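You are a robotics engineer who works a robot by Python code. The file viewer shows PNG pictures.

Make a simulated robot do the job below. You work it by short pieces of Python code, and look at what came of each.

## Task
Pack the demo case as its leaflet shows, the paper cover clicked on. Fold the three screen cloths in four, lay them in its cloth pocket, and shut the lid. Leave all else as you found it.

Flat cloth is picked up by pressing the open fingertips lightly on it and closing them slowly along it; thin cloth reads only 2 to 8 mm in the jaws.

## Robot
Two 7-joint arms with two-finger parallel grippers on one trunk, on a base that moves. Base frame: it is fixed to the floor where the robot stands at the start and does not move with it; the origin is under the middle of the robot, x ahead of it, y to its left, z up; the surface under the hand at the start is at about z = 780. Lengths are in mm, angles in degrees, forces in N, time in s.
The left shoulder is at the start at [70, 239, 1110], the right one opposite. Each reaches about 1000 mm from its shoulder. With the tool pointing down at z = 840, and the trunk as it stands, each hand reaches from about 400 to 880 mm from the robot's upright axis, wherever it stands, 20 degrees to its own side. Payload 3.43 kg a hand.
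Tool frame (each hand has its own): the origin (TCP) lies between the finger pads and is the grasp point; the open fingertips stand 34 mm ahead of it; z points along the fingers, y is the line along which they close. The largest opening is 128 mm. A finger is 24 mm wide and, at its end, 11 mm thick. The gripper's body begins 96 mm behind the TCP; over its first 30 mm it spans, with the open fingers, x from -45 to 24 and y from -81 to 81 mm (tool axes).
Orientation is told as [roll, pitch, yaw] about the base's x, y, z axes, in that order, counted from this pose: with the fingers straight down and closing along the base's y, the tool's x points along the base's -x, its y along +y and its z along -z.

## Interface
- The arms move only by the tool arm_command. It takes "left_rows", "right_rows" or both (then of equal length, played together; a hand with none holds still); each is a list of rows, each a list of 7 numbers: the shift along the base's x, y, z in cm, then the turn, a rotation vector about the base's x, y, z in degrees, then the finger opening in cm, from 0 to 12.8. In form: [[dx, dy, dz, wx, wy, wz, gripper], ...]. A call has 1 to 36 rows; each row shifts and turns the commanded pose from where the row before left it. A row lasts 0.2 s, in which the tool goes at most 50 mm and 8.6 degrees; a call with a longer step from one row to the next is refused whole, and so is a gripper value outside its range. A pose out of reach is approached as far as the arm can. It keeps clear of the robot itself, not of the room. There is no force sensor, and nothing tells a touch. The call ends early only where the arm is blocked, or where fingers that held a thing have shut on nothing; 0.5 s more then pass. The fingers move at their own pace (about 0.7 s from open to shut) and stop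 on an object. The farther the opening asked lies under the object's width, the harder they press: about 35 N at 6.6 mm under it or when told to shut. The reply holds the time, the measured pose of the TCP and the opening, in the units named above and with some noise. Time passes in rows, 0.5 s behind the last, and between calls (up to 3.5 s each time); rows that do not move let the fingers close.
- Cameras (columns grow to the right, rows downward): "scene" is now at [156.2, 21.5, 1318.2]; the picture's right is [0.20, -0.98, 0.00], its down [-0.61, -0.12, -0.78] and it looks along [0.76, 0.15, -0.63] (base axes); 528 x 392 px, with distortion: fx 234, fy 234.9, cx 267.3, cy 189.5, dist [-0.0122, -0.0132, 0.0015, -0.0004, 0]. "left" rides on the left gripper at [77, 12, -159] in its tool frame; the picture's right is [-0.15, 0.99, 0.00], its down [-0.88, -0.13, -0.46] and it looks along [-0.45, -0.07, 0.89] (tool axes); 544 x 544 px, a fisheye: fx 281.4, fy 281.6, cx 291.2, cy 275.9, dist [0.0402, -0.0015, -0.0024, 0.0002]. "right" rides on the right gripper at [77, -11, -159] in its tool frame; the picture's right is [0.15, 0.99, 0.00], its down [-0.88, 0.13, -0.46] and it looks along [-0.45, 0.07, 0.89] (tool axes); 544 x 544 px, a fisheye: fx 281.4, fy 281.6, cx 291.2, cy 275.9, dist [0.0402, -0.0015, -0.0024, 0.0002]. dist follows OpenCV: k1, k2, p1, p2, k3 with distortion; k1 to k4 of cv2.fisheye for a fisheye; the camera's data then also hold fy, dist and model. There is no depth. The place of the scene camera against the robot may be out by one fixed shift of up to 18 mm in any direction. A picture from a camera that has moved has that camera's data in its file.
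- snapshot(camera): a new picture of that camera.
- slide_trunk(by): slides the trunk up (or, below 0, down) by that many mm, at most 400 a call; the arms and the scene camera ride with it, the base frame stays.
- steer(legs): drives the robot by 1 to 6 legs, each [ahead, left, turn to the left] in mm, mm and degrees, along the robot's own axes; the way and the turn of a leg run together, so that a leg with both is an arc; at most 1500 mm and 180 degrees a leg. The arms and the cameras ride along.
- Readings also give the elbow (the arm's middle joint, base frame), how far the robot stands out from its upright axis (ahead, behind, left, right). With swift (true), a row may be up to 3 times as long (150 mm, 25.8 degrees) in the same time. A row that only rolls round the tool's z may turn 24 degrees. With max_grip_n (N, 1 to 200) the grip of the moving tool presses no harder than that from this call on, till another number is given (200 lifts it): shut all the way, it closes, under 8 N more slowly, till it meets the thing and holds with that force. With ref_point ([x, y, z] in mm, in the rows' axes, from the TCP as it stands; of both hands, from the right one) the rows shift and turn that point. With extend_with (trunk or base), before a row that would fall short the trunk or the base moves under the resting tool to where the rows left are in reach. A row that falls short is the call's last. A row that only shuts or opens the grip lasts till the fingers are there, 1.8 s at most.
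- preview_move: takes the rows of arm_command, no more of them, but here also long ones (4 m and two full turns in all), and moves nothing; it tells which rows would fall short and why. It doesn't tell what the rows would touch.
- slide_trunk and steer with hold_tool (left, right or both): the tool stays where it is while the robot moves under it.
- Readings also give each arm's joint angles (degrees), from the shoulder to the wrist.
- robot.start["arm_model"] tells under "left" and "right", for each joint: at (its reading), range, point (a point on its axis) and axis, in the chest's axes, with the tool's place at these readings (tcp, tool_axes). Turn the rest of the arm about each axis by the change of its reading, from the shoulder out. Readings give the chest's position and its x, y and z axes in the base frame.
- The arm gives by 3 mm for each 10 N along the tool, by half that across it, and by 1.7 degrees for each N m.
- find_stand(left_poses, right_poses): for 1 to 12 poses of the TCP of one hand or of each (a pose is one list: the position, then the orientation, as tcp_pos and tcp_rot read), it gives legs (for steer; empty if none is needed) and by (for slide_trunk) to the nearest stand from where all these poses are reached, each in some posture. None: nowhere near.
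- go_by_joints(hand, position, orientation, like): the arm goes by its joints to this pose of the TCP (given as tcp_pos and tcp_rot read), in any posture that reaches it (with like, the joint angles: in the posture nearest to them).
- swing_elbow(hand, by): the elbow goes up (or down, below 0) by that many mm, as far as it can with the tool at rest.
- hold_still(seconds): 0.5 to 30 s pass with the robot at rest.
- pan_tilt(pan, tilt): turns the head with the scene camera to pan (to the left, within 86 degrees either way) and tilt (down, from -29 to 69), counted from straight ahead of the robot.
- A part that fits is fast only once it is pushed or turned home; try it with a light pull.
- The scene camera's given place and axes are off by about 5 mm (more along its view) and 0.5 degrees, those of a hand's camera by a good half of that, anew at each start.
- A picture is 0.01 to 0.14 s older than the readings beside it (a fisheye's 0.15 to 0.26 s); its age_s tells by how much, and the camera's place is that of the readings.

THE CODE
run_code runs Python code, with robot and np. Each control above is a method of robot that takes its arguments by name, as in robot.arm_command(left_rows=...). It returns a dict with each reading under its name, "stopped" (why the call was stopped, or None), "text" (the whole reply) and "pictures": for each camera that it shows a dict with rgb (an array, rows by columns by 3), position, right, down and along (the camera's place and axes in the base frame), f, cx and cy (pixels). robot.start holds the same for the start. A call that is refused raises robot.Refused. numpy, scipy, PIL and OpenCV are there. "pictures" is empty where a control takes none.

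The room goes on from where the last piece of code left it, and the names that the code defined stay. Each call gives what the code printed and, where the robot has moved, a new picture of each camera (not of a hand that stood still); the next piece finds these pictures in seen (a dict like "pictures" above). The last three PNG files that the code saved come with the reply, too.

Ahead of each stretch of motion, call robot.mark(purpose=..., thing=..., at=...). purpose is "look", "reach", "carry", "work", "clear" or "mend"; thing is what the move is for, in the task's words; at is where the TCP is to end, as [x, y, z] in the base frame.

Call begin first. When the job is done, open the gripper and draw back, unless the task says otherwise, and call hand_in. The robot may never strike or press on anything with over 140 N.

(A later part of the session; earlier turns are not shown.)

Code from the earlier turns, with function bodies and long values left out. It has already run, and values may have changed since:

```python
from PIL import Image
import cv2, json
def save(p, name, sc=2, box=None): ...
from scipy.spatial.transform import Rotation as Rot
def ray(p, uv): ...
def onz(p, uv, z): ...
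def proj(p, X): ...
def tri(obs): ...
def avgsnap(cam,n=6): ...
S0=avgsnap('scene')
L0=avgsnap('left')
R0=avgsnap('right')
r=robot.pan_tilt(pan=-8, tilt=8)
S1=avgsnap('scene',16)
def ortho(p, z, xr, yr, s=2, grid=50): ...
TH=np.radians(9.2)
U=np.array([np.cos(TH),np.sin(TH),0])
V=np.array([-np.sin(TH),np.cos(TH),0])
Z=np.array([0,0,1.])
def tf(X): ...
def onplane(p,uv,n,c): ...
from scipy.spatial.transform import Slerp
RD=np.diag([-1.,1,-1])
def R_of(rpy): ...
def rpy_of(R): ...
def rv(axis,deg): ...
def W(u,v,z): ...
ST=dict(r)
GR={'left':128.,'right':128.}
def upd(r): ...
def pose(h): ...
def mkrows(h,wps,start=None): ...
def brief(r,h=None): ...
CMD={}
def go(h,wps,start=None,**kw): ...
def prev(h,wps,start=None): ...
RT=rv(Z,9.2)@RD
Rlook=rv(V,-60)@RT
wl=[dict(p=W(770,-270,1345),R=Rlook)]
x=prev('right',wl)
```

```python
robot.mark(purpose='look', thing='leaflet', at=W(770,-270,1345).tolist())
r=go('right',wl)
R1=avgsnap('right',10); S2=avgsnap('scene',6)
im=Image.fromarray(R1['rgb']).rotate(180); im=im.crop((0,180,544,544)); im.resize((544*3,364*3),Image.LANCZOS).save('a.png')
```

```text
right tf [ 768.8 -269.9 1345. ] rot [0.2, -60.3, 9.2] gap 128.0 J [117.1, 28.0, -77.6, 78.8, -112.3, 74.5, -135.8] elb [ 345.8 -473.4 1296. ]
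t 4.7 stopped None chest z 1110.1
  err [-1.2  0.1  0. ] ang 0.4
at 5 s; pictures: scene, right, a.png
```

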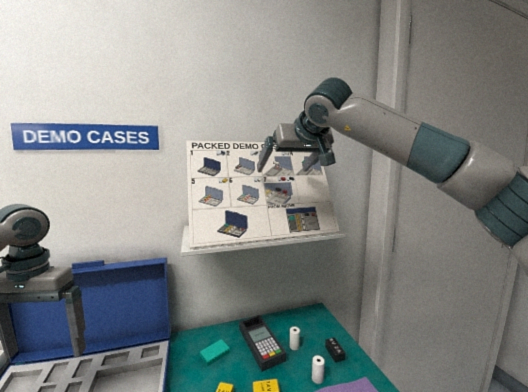

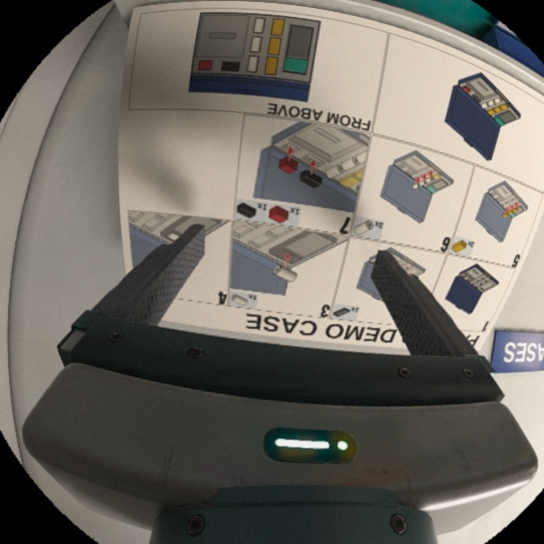

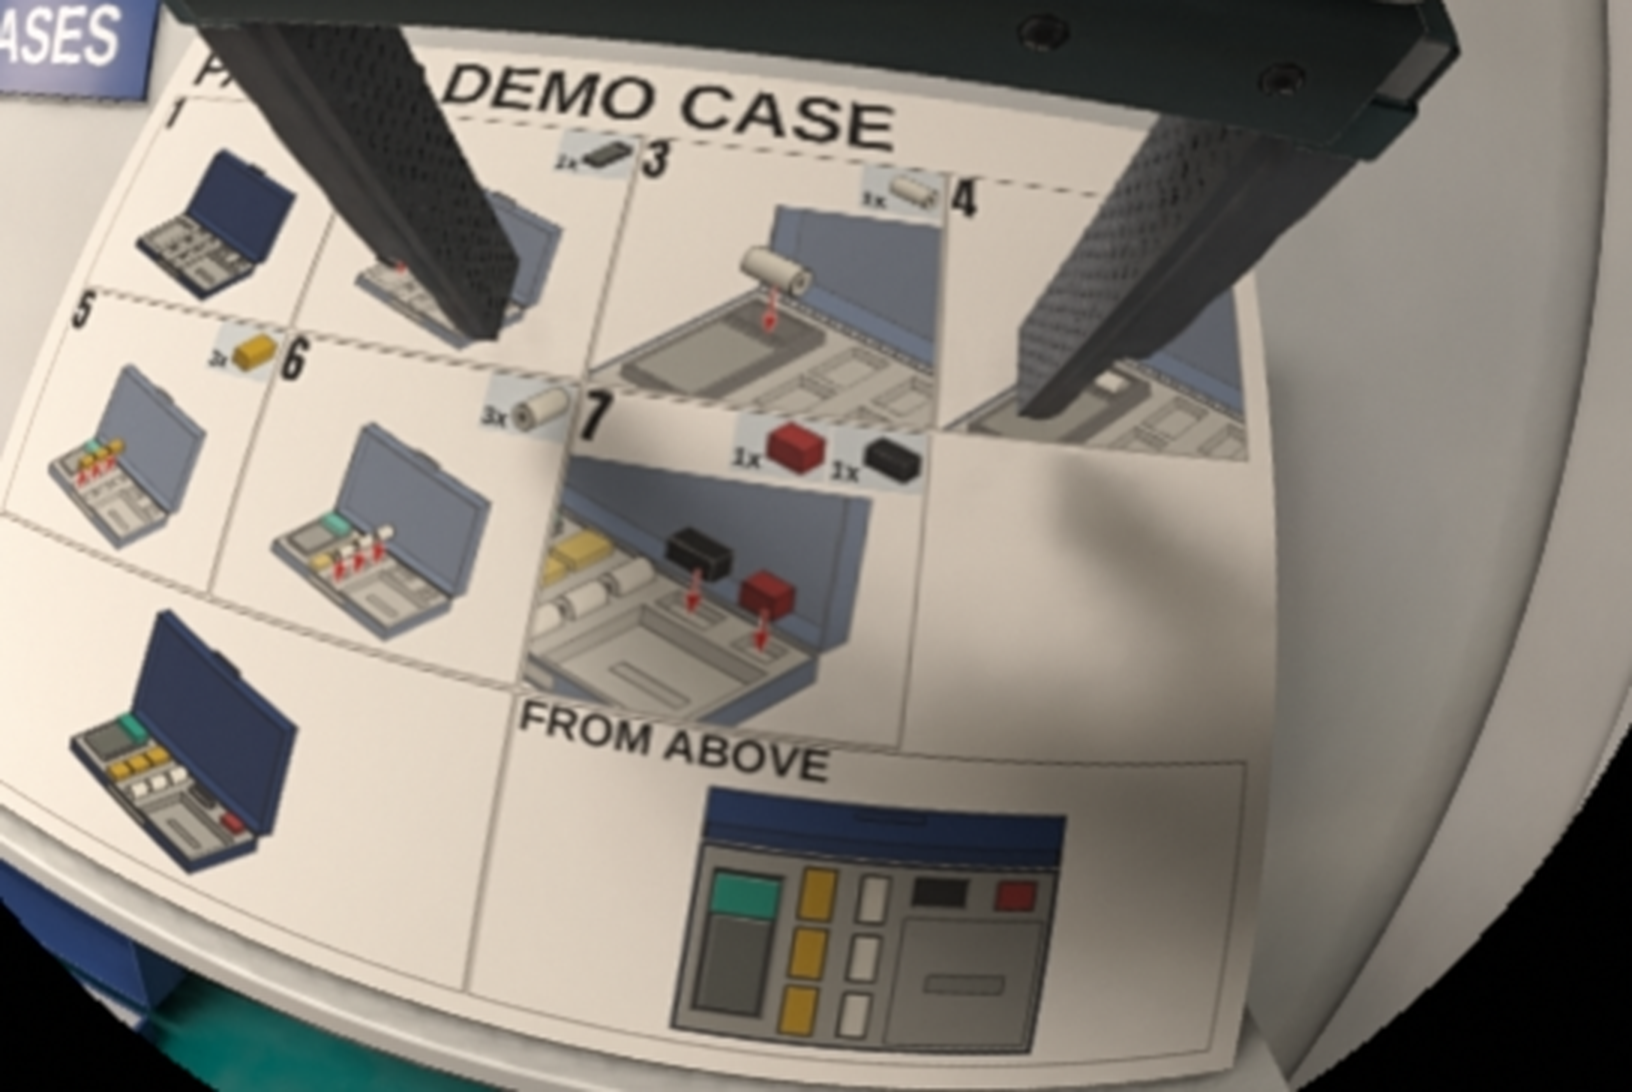

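```python
def crop(p,box,sc,name=None,step=10,pts=None):
    im=Image.fromarray(p['rgb']).crop(box); im=np.array(im.resize((im.width*sc,im.height*sc),Image.BICUBIC))
    for x in range(int(np.ceil(box[0]/step)*step),box[2],step):
        u=int((x-box[0]+.5)*sc); cv2.line(im,(u,0),(u,8),(255,0,255),1); cv2.putText(im,str(x),(u-12,20),0,.4,(255,0,255),1,cv2.LINE_AA)
    for y in range(int(np.ceil(box[1]/step)*step),box[3],step):
        v=int((y-box[1]+.5)*sc); cv2.line(im,(0,v),(8,v),(255,0,255),1); cv2.putText(im,str(y),(10,v+4),0,.4,(255,0,255),1,cv2.LINE_AA)
    if pts is not None:
        for poly in pts:
            q=proj(p,poly); q=((q-box[:2]+.5)*sc*16).astype(np.int32)
            cv2.polylines(im,[q.reshape(-1,1,2)],False,(255,0,255),1,cv2.LINE_AA,4)
    if name: Image.fromarray(im).save(name)
    return im
def px(box,sc,x,y): return (box[0]+x/sc-.5, box[1]+y/sc-.5)
def orthoT(p, z, ur, vr, s=2, grid=50, pts=None):
    us=ur[1]-(np.arange(int((ur[1]-ur[0])*s))+.5)/s; vs=vr[1]-(np.arange(int((vr[1]-vr[0])*s))+.5)/s
    Vv,Uu=np.meshgrid(vs,us)
    X=Uu.ravel()[:,None]*U+Vv.ravel()[:,None]*V+z*Z
    uv=proj(p,X).reshape(Uu.shape+(2,)).astype(np.float32)
    im=np.ascontiguousarray(cv2.remap(p['rgb'],uv[...,0],uv[...,1],cv2.INTER_CUBIC))
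    if grid:
        ov=im.copy()
        gu=range(int(np.ceil(ur[0]/grid)*grid),int(ur[1])+1,grid); gv=range(int(np.ceil(vr[0]/grid)*grid),int(vr[1])+1,grid)
        for x in gu: v=int(round((ur[1]-x)*s)); cv2.line(ov,(0,v),(im.shape[1],v),(255,0,255),1)
        for y in gv: u=int(round((vr[1]-y)*s)); cv2.line(ov,(u,0),(u,im.shape[0]),(255,0,255),1)
        im=cv2.addWeighted(im,.75,ov,.25,0)
        for x in gu: v=int(round((ur[1]-x)*s)); cv2.putText(im,str(x),(2,v-2),0,.45,(255,0,255),1,cv2.LINE_AA)
        for y in gv: u=int(round((vr[1]-y)*s)); cv2.putText(im,str(y),(u+2,12),0,.45,(255,0,255),1,cv2.LINE_AA)
    if pts is not None:
        for poly in pts:
            poly=np.array(poly); q=np.c_[(vr[1]-poly[:,1])*s,(ur[1]-poly[:,0])*s]
            cv2.polylines(im,[(q*16).astype(np.int32).reshape(-1,1,2)],False,(255,0,0),1,cv2.LINE_AA,4)
    return im
def sv(im,name): Image.fromarray(im).save(name)
# leaflet points: '7' corner, red block in FROM ABOVE
crop(S2,(170,130,360,265),8,'a.png')
crop(R1,(80,0,544,240),3,'b.png',20)
crop(S2,(190,295,360,392),9,'c.png')
```

```text
at 5 s; pictures: a.png, b.png, c.png
```

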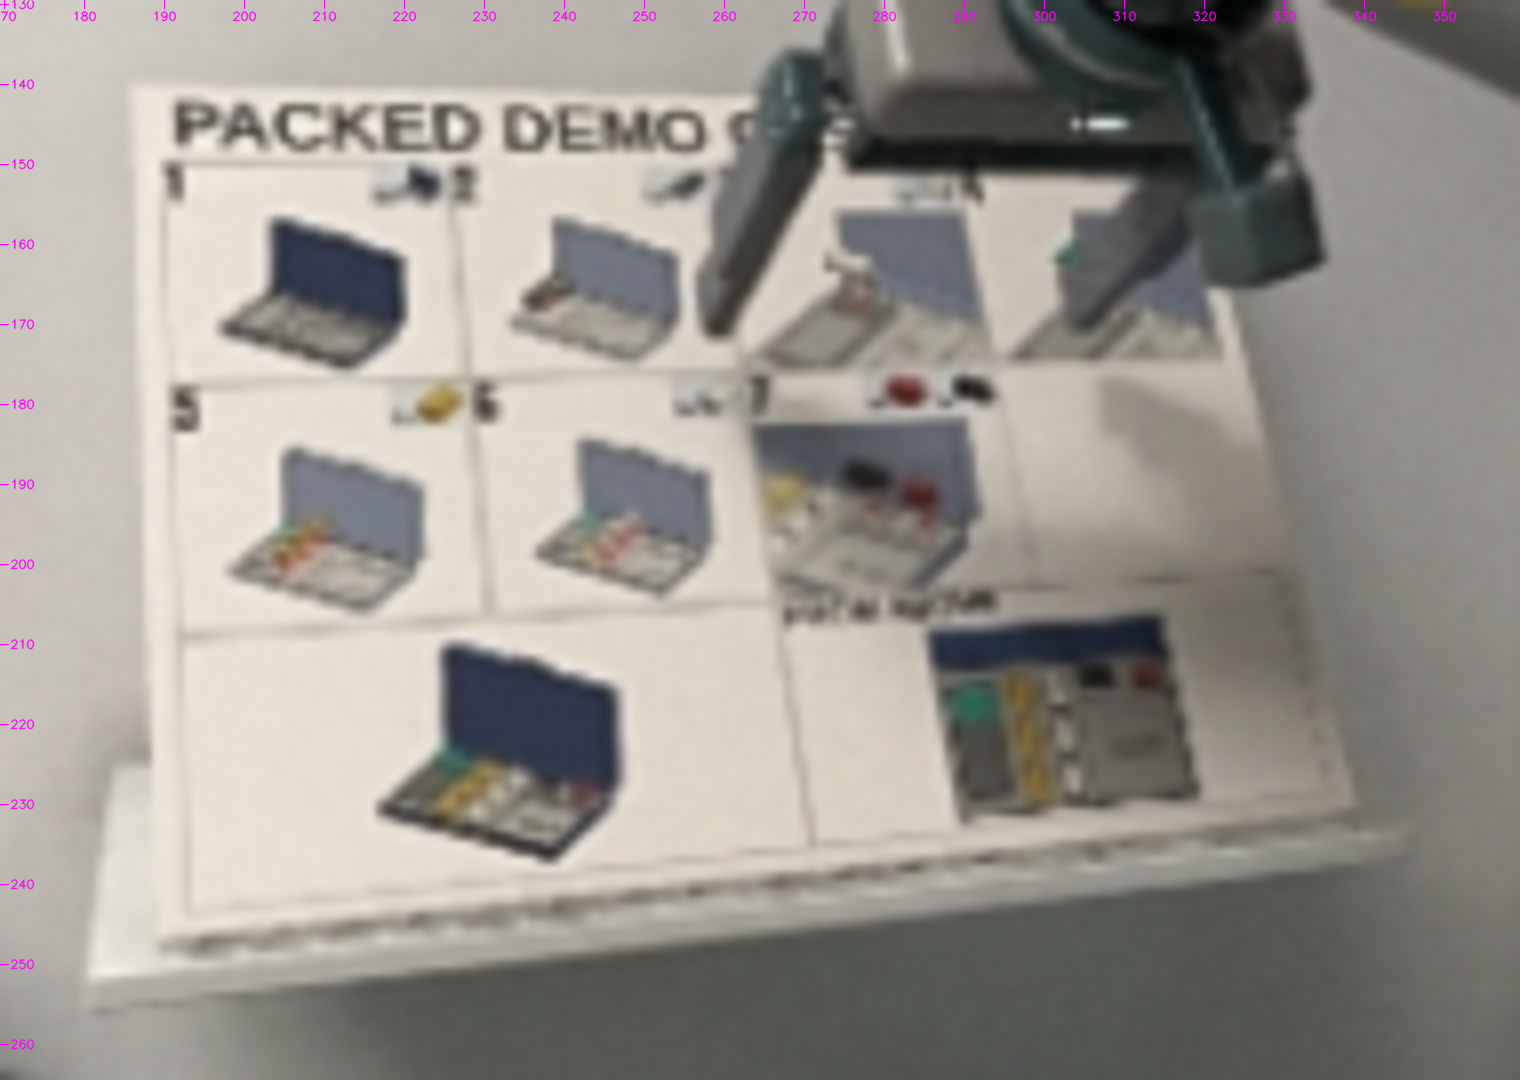

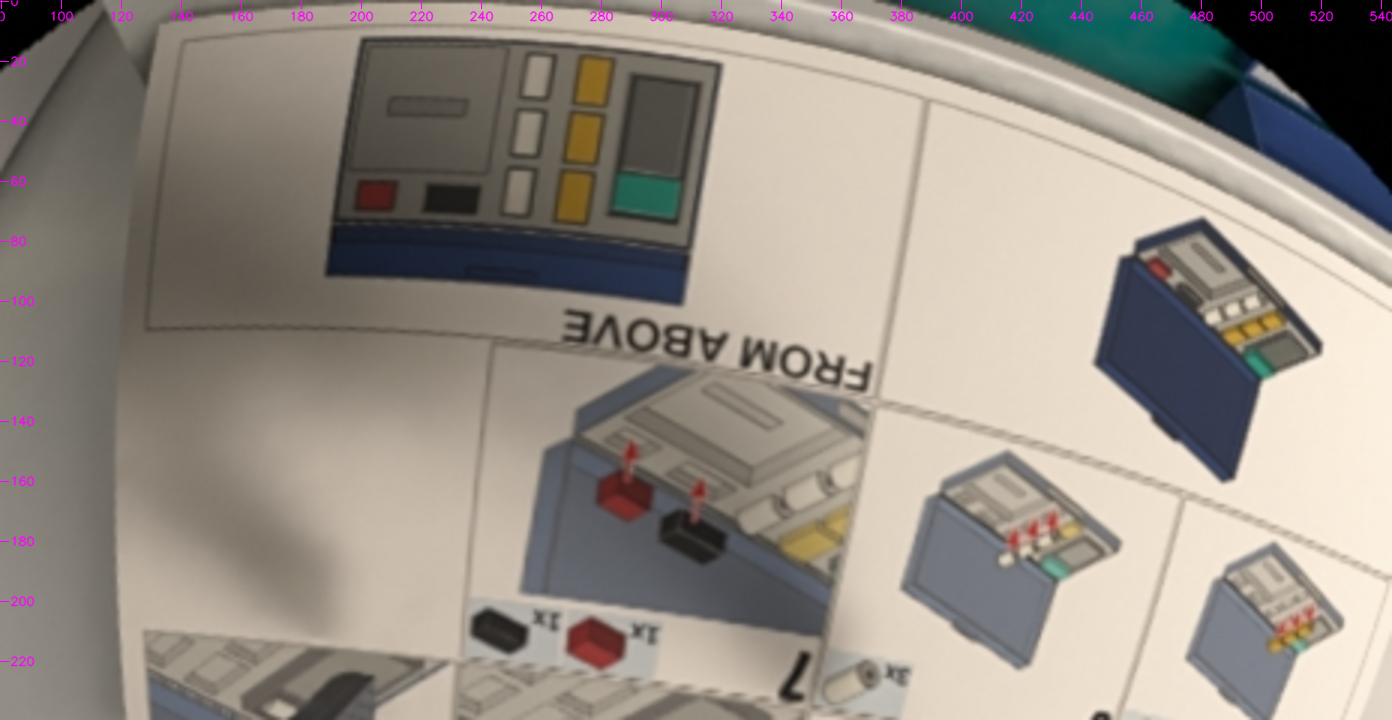

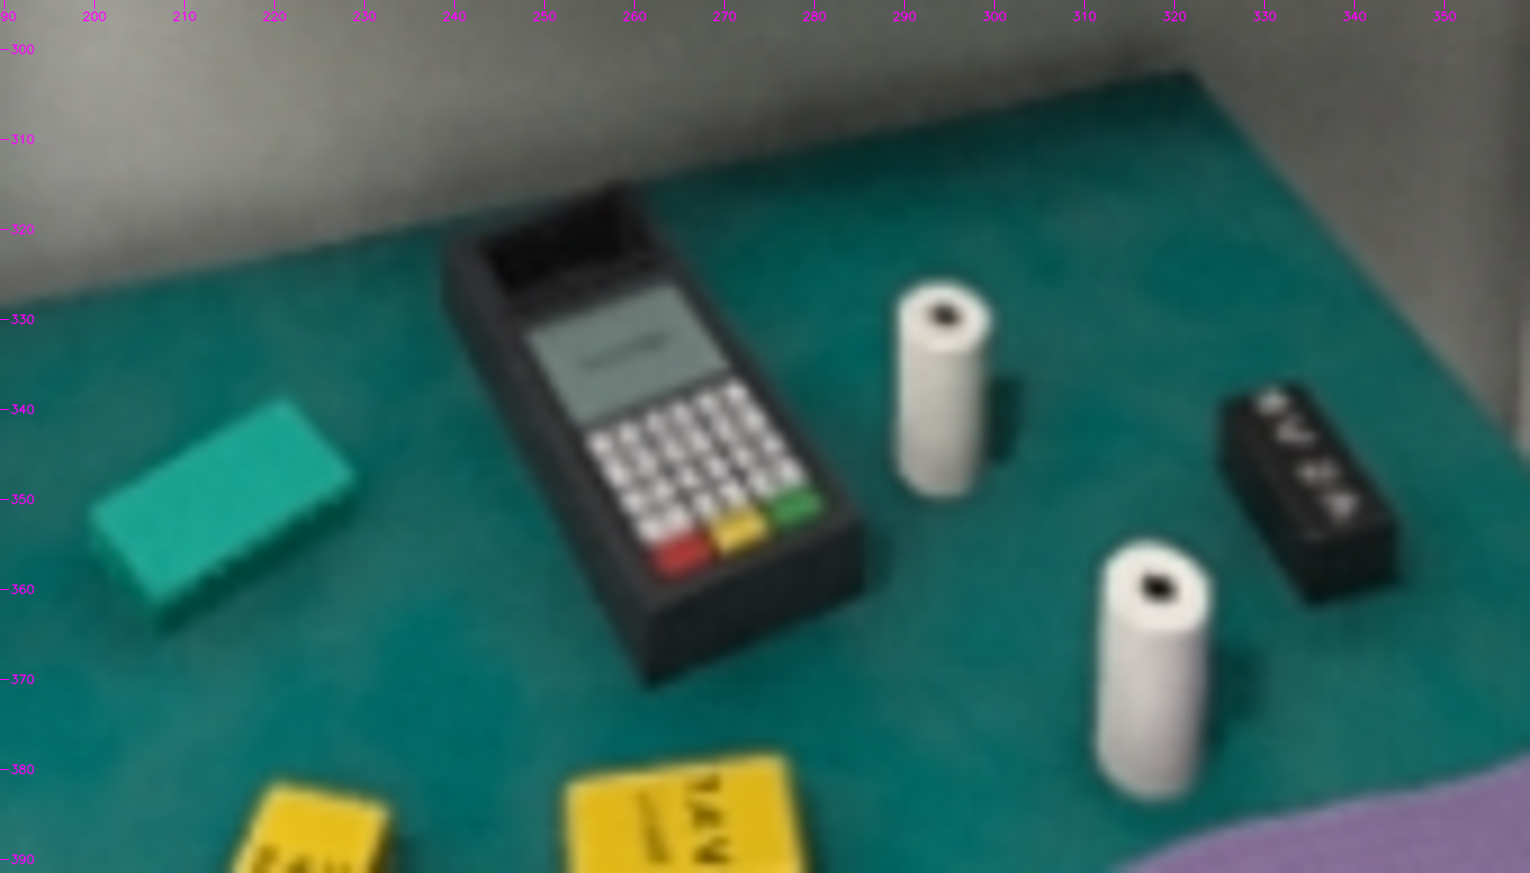

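```python
b1=(170,130,360,265); b2=(80,0,544,240)
for nm,a,b in [('fa tl',(928,632),(683,304)),('fa tr',(1162,616),(326,273)),('fa bl',(962,823),(722,64)),('fa br',(1198,796),(362,38)),('line',(812,846),(927,98)),('leaf br',(1356,806),(160,24))]:
    X,e=tri([(S2,px(b1,8,*a)),(R1,px(b2,3,*b))]); print(nm,tf(X),e)
crop(L0,(110,100,470,360),4,'a.png',20)
crop(L0,(0,20,200,370),4,'b.png',20)
crop(R0,(110,85,544,380),4,'c.png',20)
```

```text
fa tl [ 750.6 -275.1 1233.8] [0.6, 0.6]
fa tr [ 744.7 -357.6 1236.3] [3.1, 3.1]
fa bl [ 726.  -276.5 1174.8] [1.4, 1.4]
fa br [ 724.4 -362.3 1176.2] [3.3, 3.3]
line [ 726.5 -225.8 1170.6] [0.8, 0.8]
leaf br [ 720.7 -421.9 1166.8] [5.2, 5.2]
at 5 s; pictures: a.png, b.png, c.png
```

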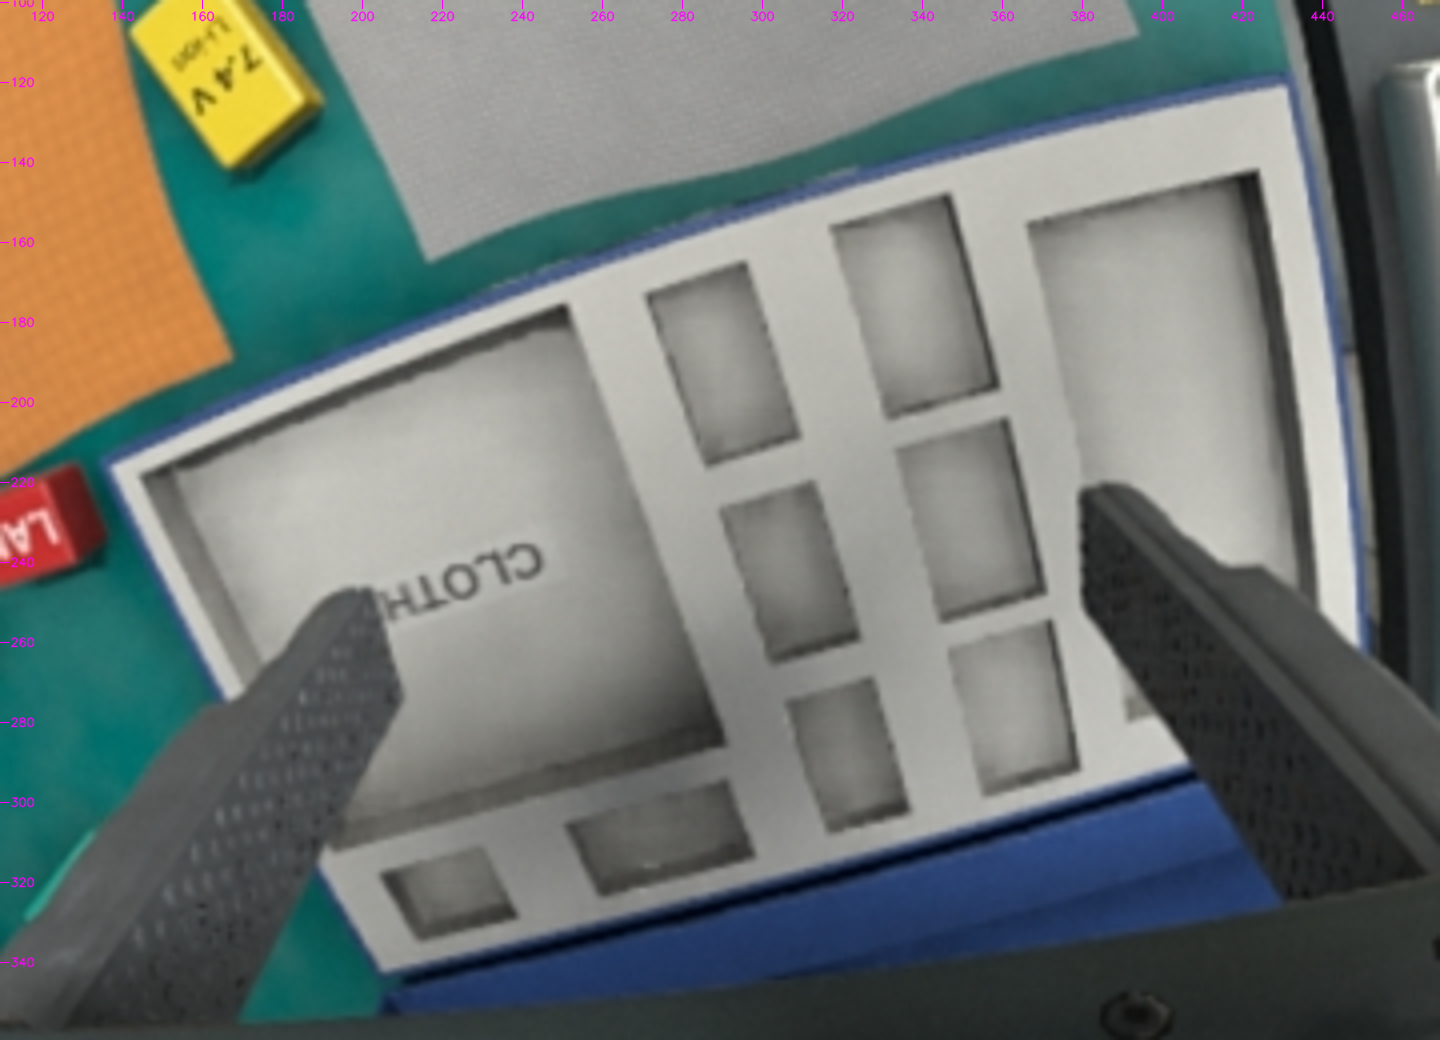

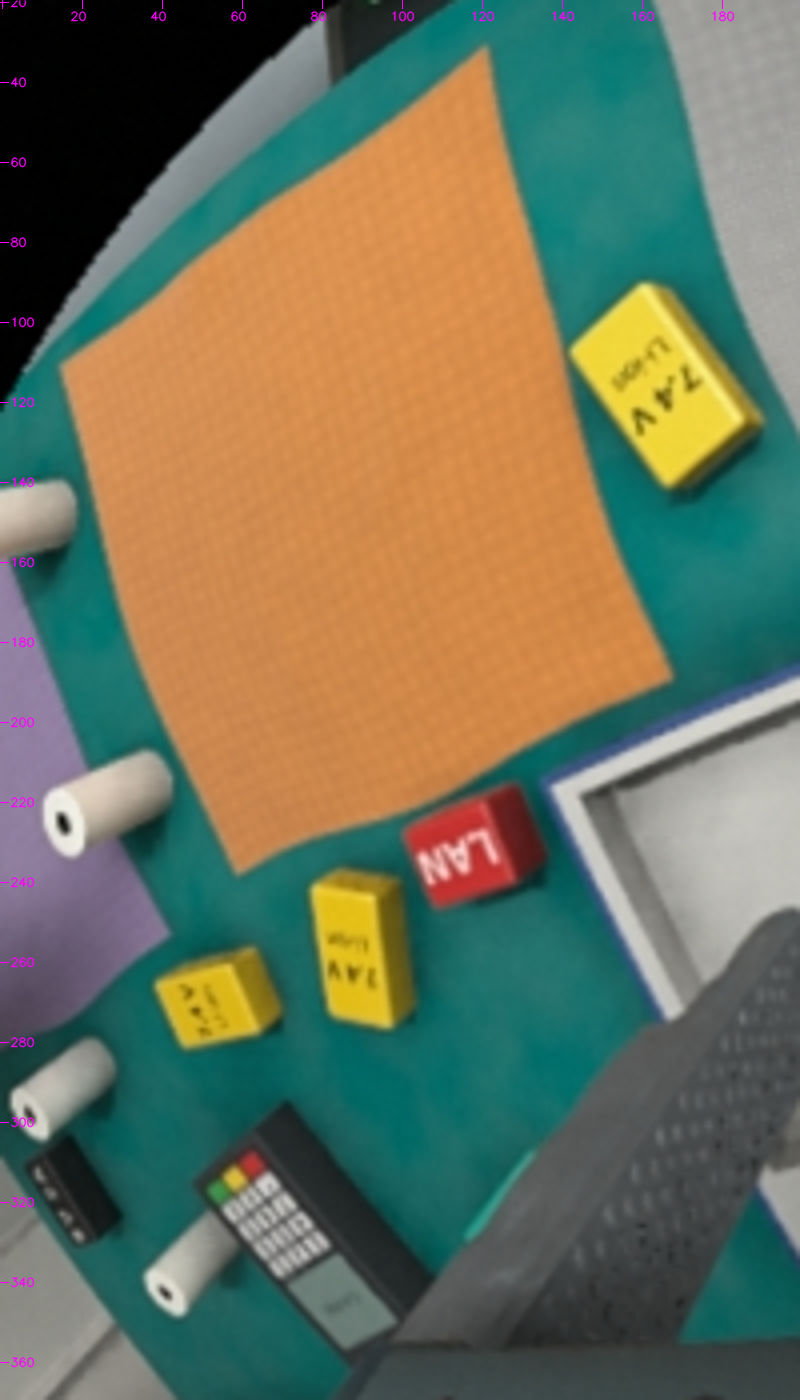

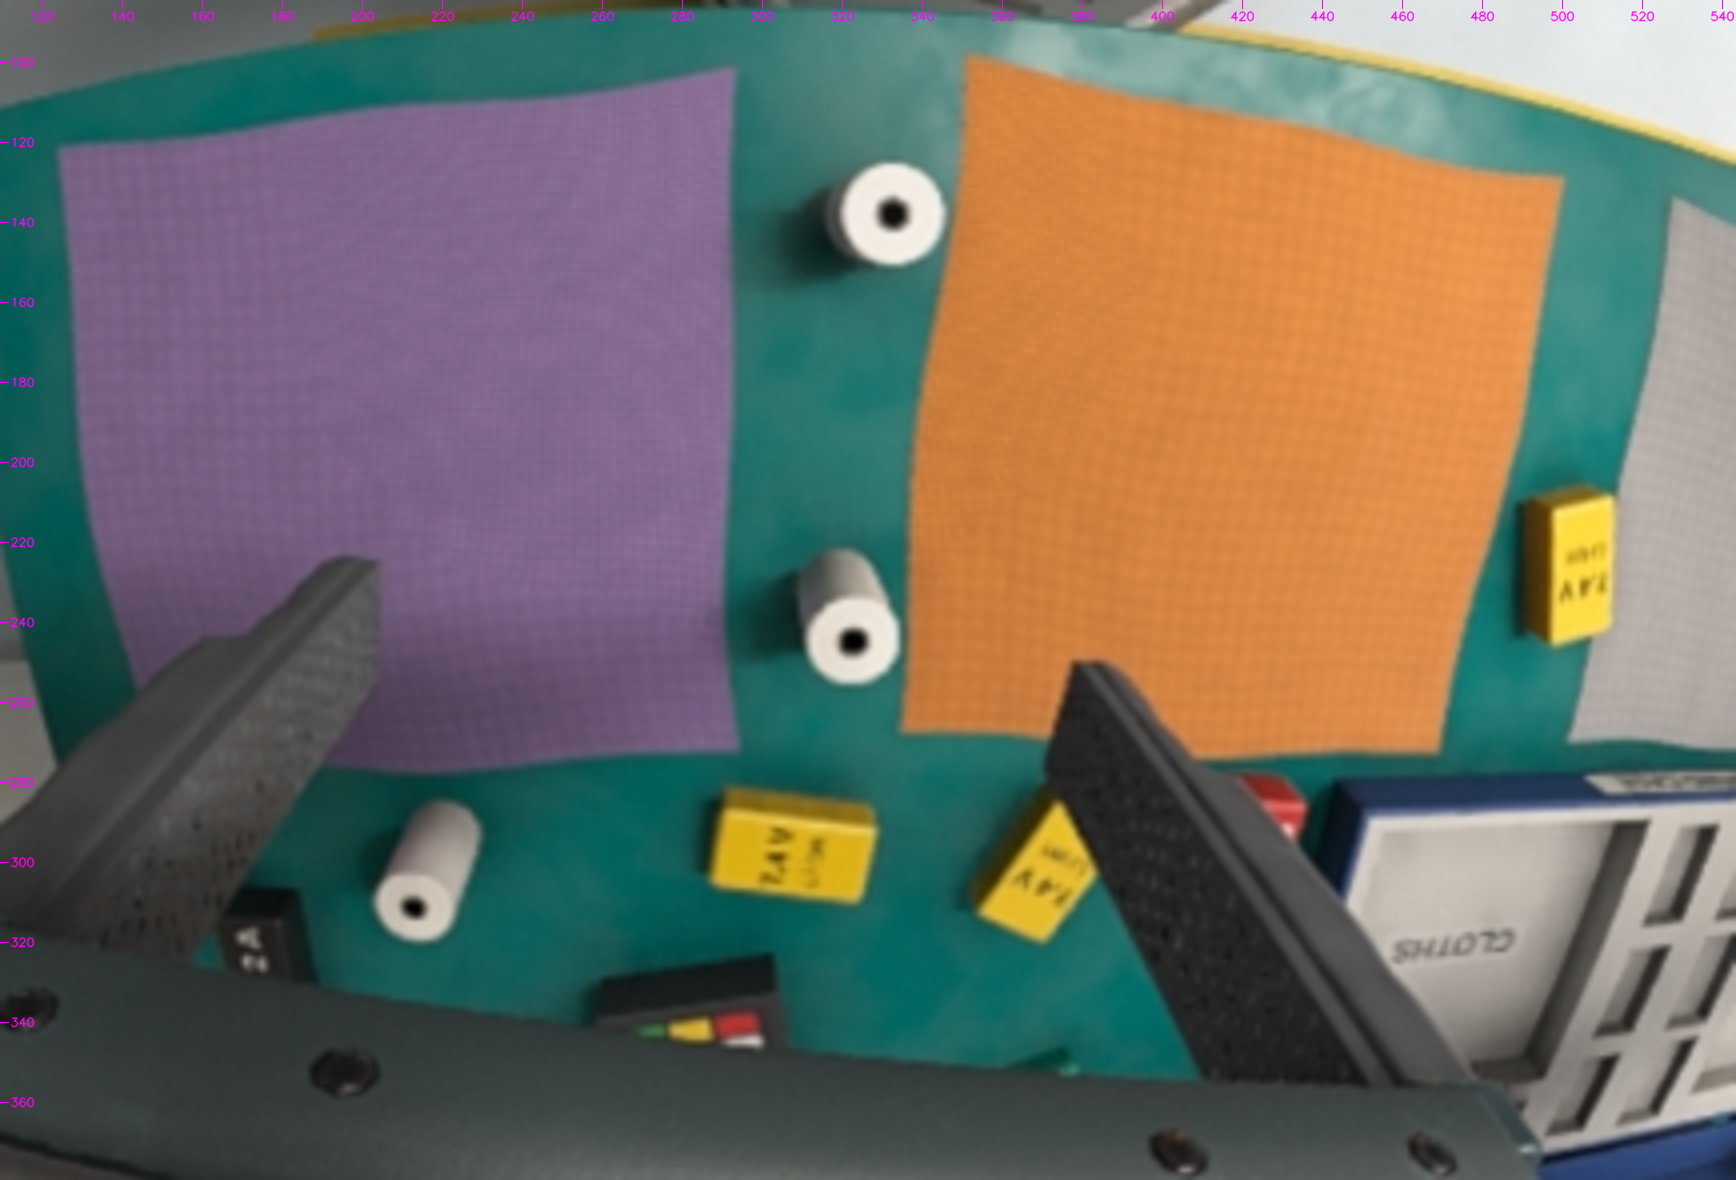

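```python
crop(S0,(100,160,280,240),9,'d.png',10)
crop(S0,(190,160,430,345),6,'e.png',10)
```

```text
at 5 s; pictures: d.png, e.png
```

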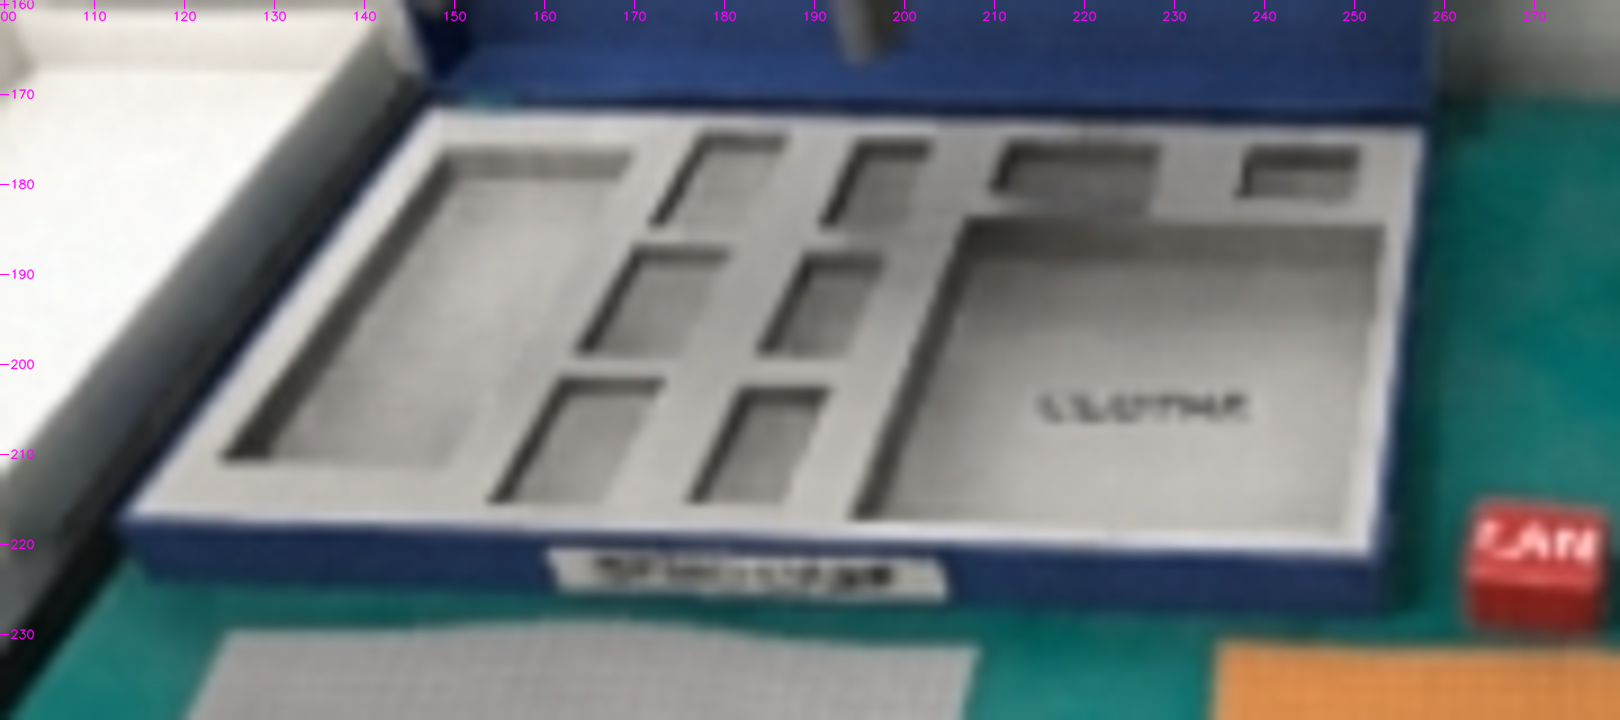

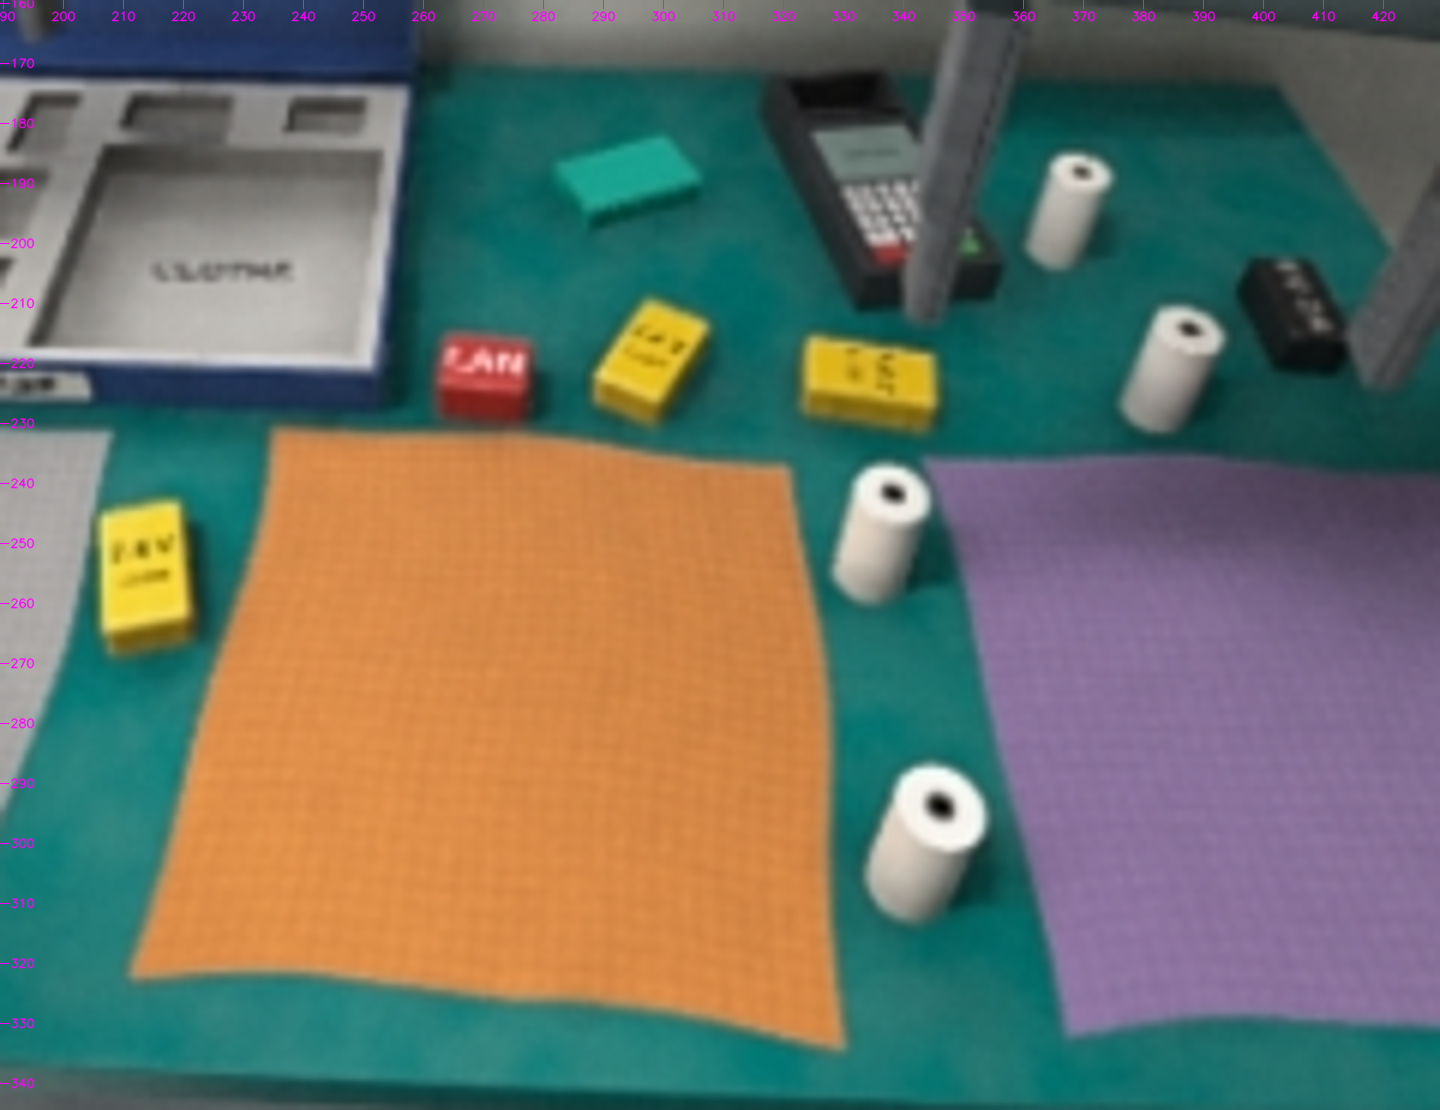

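```python
La=lambda x,y:('L',px((110,100),4,x,y)); Lb=lambda x,y:('L',px((0,20),4,x,y)); Rc=lambda x,y:('R',px((110,85),4,x,y))
Sd=lambda x,y:('S',px((100,160),9,x,y)); Se=lambda x,y:('S',px((190,160),6,x,y)); Sc=lambda x,y:('S2',px((190,295),9,x,y))
OB={
'or_fl':[Lb(674,680),Rc(1441,753),Se(272,427)],
'or_fr':[Lb(238,876),Rc(900,732),Se(791,467)],
'or_nl':[Lb(490,44),Rc(1564,178),Se(129,979)],
'or_nr':[Lb(60,368),Rc(967,54),Se(847,1051)],
'pu_fl':[Lb(172,936),Rc(739,751),Se(922,458)],
'pu_nl':[Rc(737,66),Se(1066,1038)],
'gr_fr':[La(428,263),Rc(1567,742),Sd(978,647)],
'gr_fl':[La(1140,35),Sd(228,631)],
'roll1':[Rc(893,214),Se(940,806)],
'roll2':[Lb(64,822),Rc(853,641),Se(893,493)],
'roll3':[Lb(29,1114),Rc(414,907),Se(1189,329),Sc(1158,587)],
'roll4':[Lb(165,1293),Se(1082,172),Sc(944,315)],
'foam_nr':[La(108,465),Rc(1368,815),Sd(1372,552)],
'foam_nl':[La(1287,85),Sd(130,515)],
'foam_fr':[La(382,972),Sd(1424,128)],
'cp_nl':[La(569,303),Rc(1651,820),Sd(849,519)],
'cp_fl':[La(726,746),Rc(1546,1078),Sd(965,215)],
'r1_nl':[La(747,261),Rc(1719,824),Sd(686,503)],
'b1_nl':[La(950,192),Sd(486,503)],
'b3_fl':[La(1081,771),Sd(700,132)],
'tp_nl':[La(1259,170),Sd(219,461)],
'red_key':[Lb(252,1165),Rc(738,1024),Se(888,253),Sc(682,555)],
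}
CAM={'L':L0,'R':R0,'S':S0,'S2':S2}
def adj(p,d):
    M=np.array([p['right'],p['down'],p['along']]); Rr=Rot.from_rotvec(np.radians(d[3:6])).as_matrix()
    q=dict(p); q['position']=np.array(p['position'])+d[:3]@M; M2=Rr.T@M
    q['right'],q['down'],q['along']=M2; return q
from scipy.optimize import least_squares
names=list(OB); X0=np.array([tri([(CAM[c],uv) for c,uv in OB[n]])[0] for n in names])
for n,X in zip(names,X0):
    h=[(CAM[c],uv) for c,uv in OB[n] if c in 'LR']
    print(n,tf(X),tri([(CAM[c],uv) for c,uv in OB[n]])[1], (tf(tri(h)[0]),tri(h)[1]) if len(h)>1 else '')
def cams(x):
    c={'L':adj(L0,x[0:6]),'R':adj(R0,x[6:12]),'S':adj(S0,x[12:18]),'S2':adj(S2,x[12:18])}
    for k in('S','S2'): c[k]['position']=c[k]['position']+x[18:21]
    return c
def res(x):
    c=cams(x); X=x[21:].reshape(-1,3); o=[]
    for n,P in zip(names,X):
        for k,uv in OB[n]: o+=list((proj(c[k],P)[0]-uv)/.4)
    o+=list(x[0:3]/1.8)+list(x[3:6]/.2)+list(x[6:9]/1.8)+list(x[9:12]/.2)+list(x[12:15]/3.5)+list(x[15:18]/.35)+list(x[18:21]/8)
    zc=X[:8,2]; o+=list((zc-zc.mean())/.7); zr=X[8:12,2]; o+=list((zr-zr.mean())/.3); zf=X[12:21,2]; o+=list((zf-zf.mean())/.3)
    return np.array(o)
sol=least_squares(res,np.r_[np.zeros(21),X0.ravel()])
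np.set_printoptions(precision=2)
print(sol.cost,sol.x[:21].reshape(-1,3))
np.set_printoptions(precision=1)
for n,X in zip(names,sol.x[21:].reshape(-1,3)): print(n,tf(X))
CAL=sol.x[:21].copy(); C=cams(CAL)
```

```text
or_fl [605.8 113.9 789.3] [7.8, 3.5, 9.5] (array([603.4, 116.6, 782.6]), [2.4, 2.4])
or_fr [ 593.  -135.8  787.4] [8.3, 1.5, 9.6] (array([ 591.2, -133.9,  781.3]), [2.9, 2.9])
or_nl [355.9 129.3 785.2] [9.1, 3.2, 8.2] (array([350.8, 133. , 779.4]), [4.0, 4.0])
or_nr [ 343.  -120.1  787.2] [8.2, 0.4, 8.0] (array([ 339.6, -117.6,  781.6]), [3.2, 3.2])
pu_fl [ 599.7 -199.   789.2] [7.7, 1.8, 9.3] (array([ 598.2, -197.6,  783.3]), [2.4, 2.4])
pu_nl [ 350.6 -197.   801.1] [1.2, 1.2] 
gr_fr [601.9 192.4 786.8] [8.6, 4.1, 9.7] (array([599.4, 195.9, 779.1]), [3.3, 3.3])
gr_fl [594.4 434.9 803.7] [6.0, 6.0] 
roll1 [ 400.2 -154.4  857.5] [0.0, 0.0] 
roll2 [ 533.3 -161.9  844.1] [8.4, 1.2, 9.4] (array([ 531.3, -160.1,  838.1]), [2.9, 2.9])
roll3 [ 635.5 -322.6  846.3] [10.0, 5.0, 7.0, 8.0] (array([ 633. , -319.3,  839.7]), [2.4, 2.4])
roll4 [ 757.  -310.6  845. ] [11.2, 5.3, 6.0] 
foam_nr [620.7  63.8 815.8] [8.4, 3.4, 10.3] (array([618.4,  66.1, 809.1]), [2.6, 2.6])
foam_nl [617.2 467.5 832.9] [5.2, 5.2] 
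foam_fr [855.1  64.2 817.8] [10.3, 10.3] 
cp_nl [629.4 237.6 815.9] [8.8, 4.3, 10.0] (array([627.2, 241.9, 807.9]), [3.2, 3.2])
cp_fl [790.7 237.7 816.9] [7.2, 4.6, 10.5] (array([790.5, 241.6, 809.3]), [1.2, 1.2])
r1_nl [634.3 293.5 816. ] [8.8, 5.2, 9.9] (array([632.4, 298.8, 806.6]), [3.3, 3.3])
b1_nl [628.1 356.6 829.1] [7.2, 7.2] 
b3_fl [835.  357.2 827.3] [8.6, 8.6] 
tp_nl [641.2 451.  834.1] [6.2, 6.2] 
red_key [ 714.7 -202.3  818.9] [9.7, 4.7, 6.9, 7.6] (array([ 712.2, -199.5,  812.2]), [2.2, 2.2])
20.733484851178364 [[-0.4   1.25  2.5 ]
 [ 0.02 -0.08 -0.11]
 [ 0.73 -0.84 -2.44]
 [ 0.22  0.2   0.06]
 [-2.92  3.45  0.38]
 [-0.48 -0.04 -0.1 ]
 [-4.45  5.53 -2.7 ]]
or_fl [602.9 118.  783.9]
or_fr [ 590.8 -132.2  782.5]
or_nl [350.8 132.9 782.5]
or_nr [ 338.8 -117.   782.9]
pu_fl [ 598.1 -196.1  783.1]
pu_nl [ 344.9 -193.7  782.8]
gr_fr [598.2 196.7 782.8]
gr_fl [592.9 445.9 783.1]
roll1 [ 396.7 -149.4  838.6]
roll2 [ 531.4 -158.7  838.5]
roll3 [ 633.7 -318.8  838.6]
roll4 [ 752.  -302.7  838.6]
foam_nr [617.7  68.1 811.7]
foam_nl [617.5 480.9 811.8]
foam_fr [850.1  69.2 811.8]
cp_nl [625.8 242.2 811.8]
cp_fl [788.1 241.9 811.9]
r1_nl [630.6 298.1 811.7]
b1_nl [627.2 363.9 811.8]
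b3_fl [839.1 364.4 811.8]
tp_nl [642.7 464.6 811.8]
red_key [ 712.2 -197.4  811.8]
at 5 s; pictures: none, as the robot has not moved
```

```python
sv(orthoT(C['L'],811.5,(600,880),(50,500),3.6,20),'a.png')
sv(orthoT(C['S2'],811.5,(660,940),(-460,80),3,20),'b.png')
sv(orthoT(C['S'],781.5,(300,980),(-540,540),1.5,50),'c.png')
```

```text
at 5 s; pictures: a.png, b.png, c.png
```

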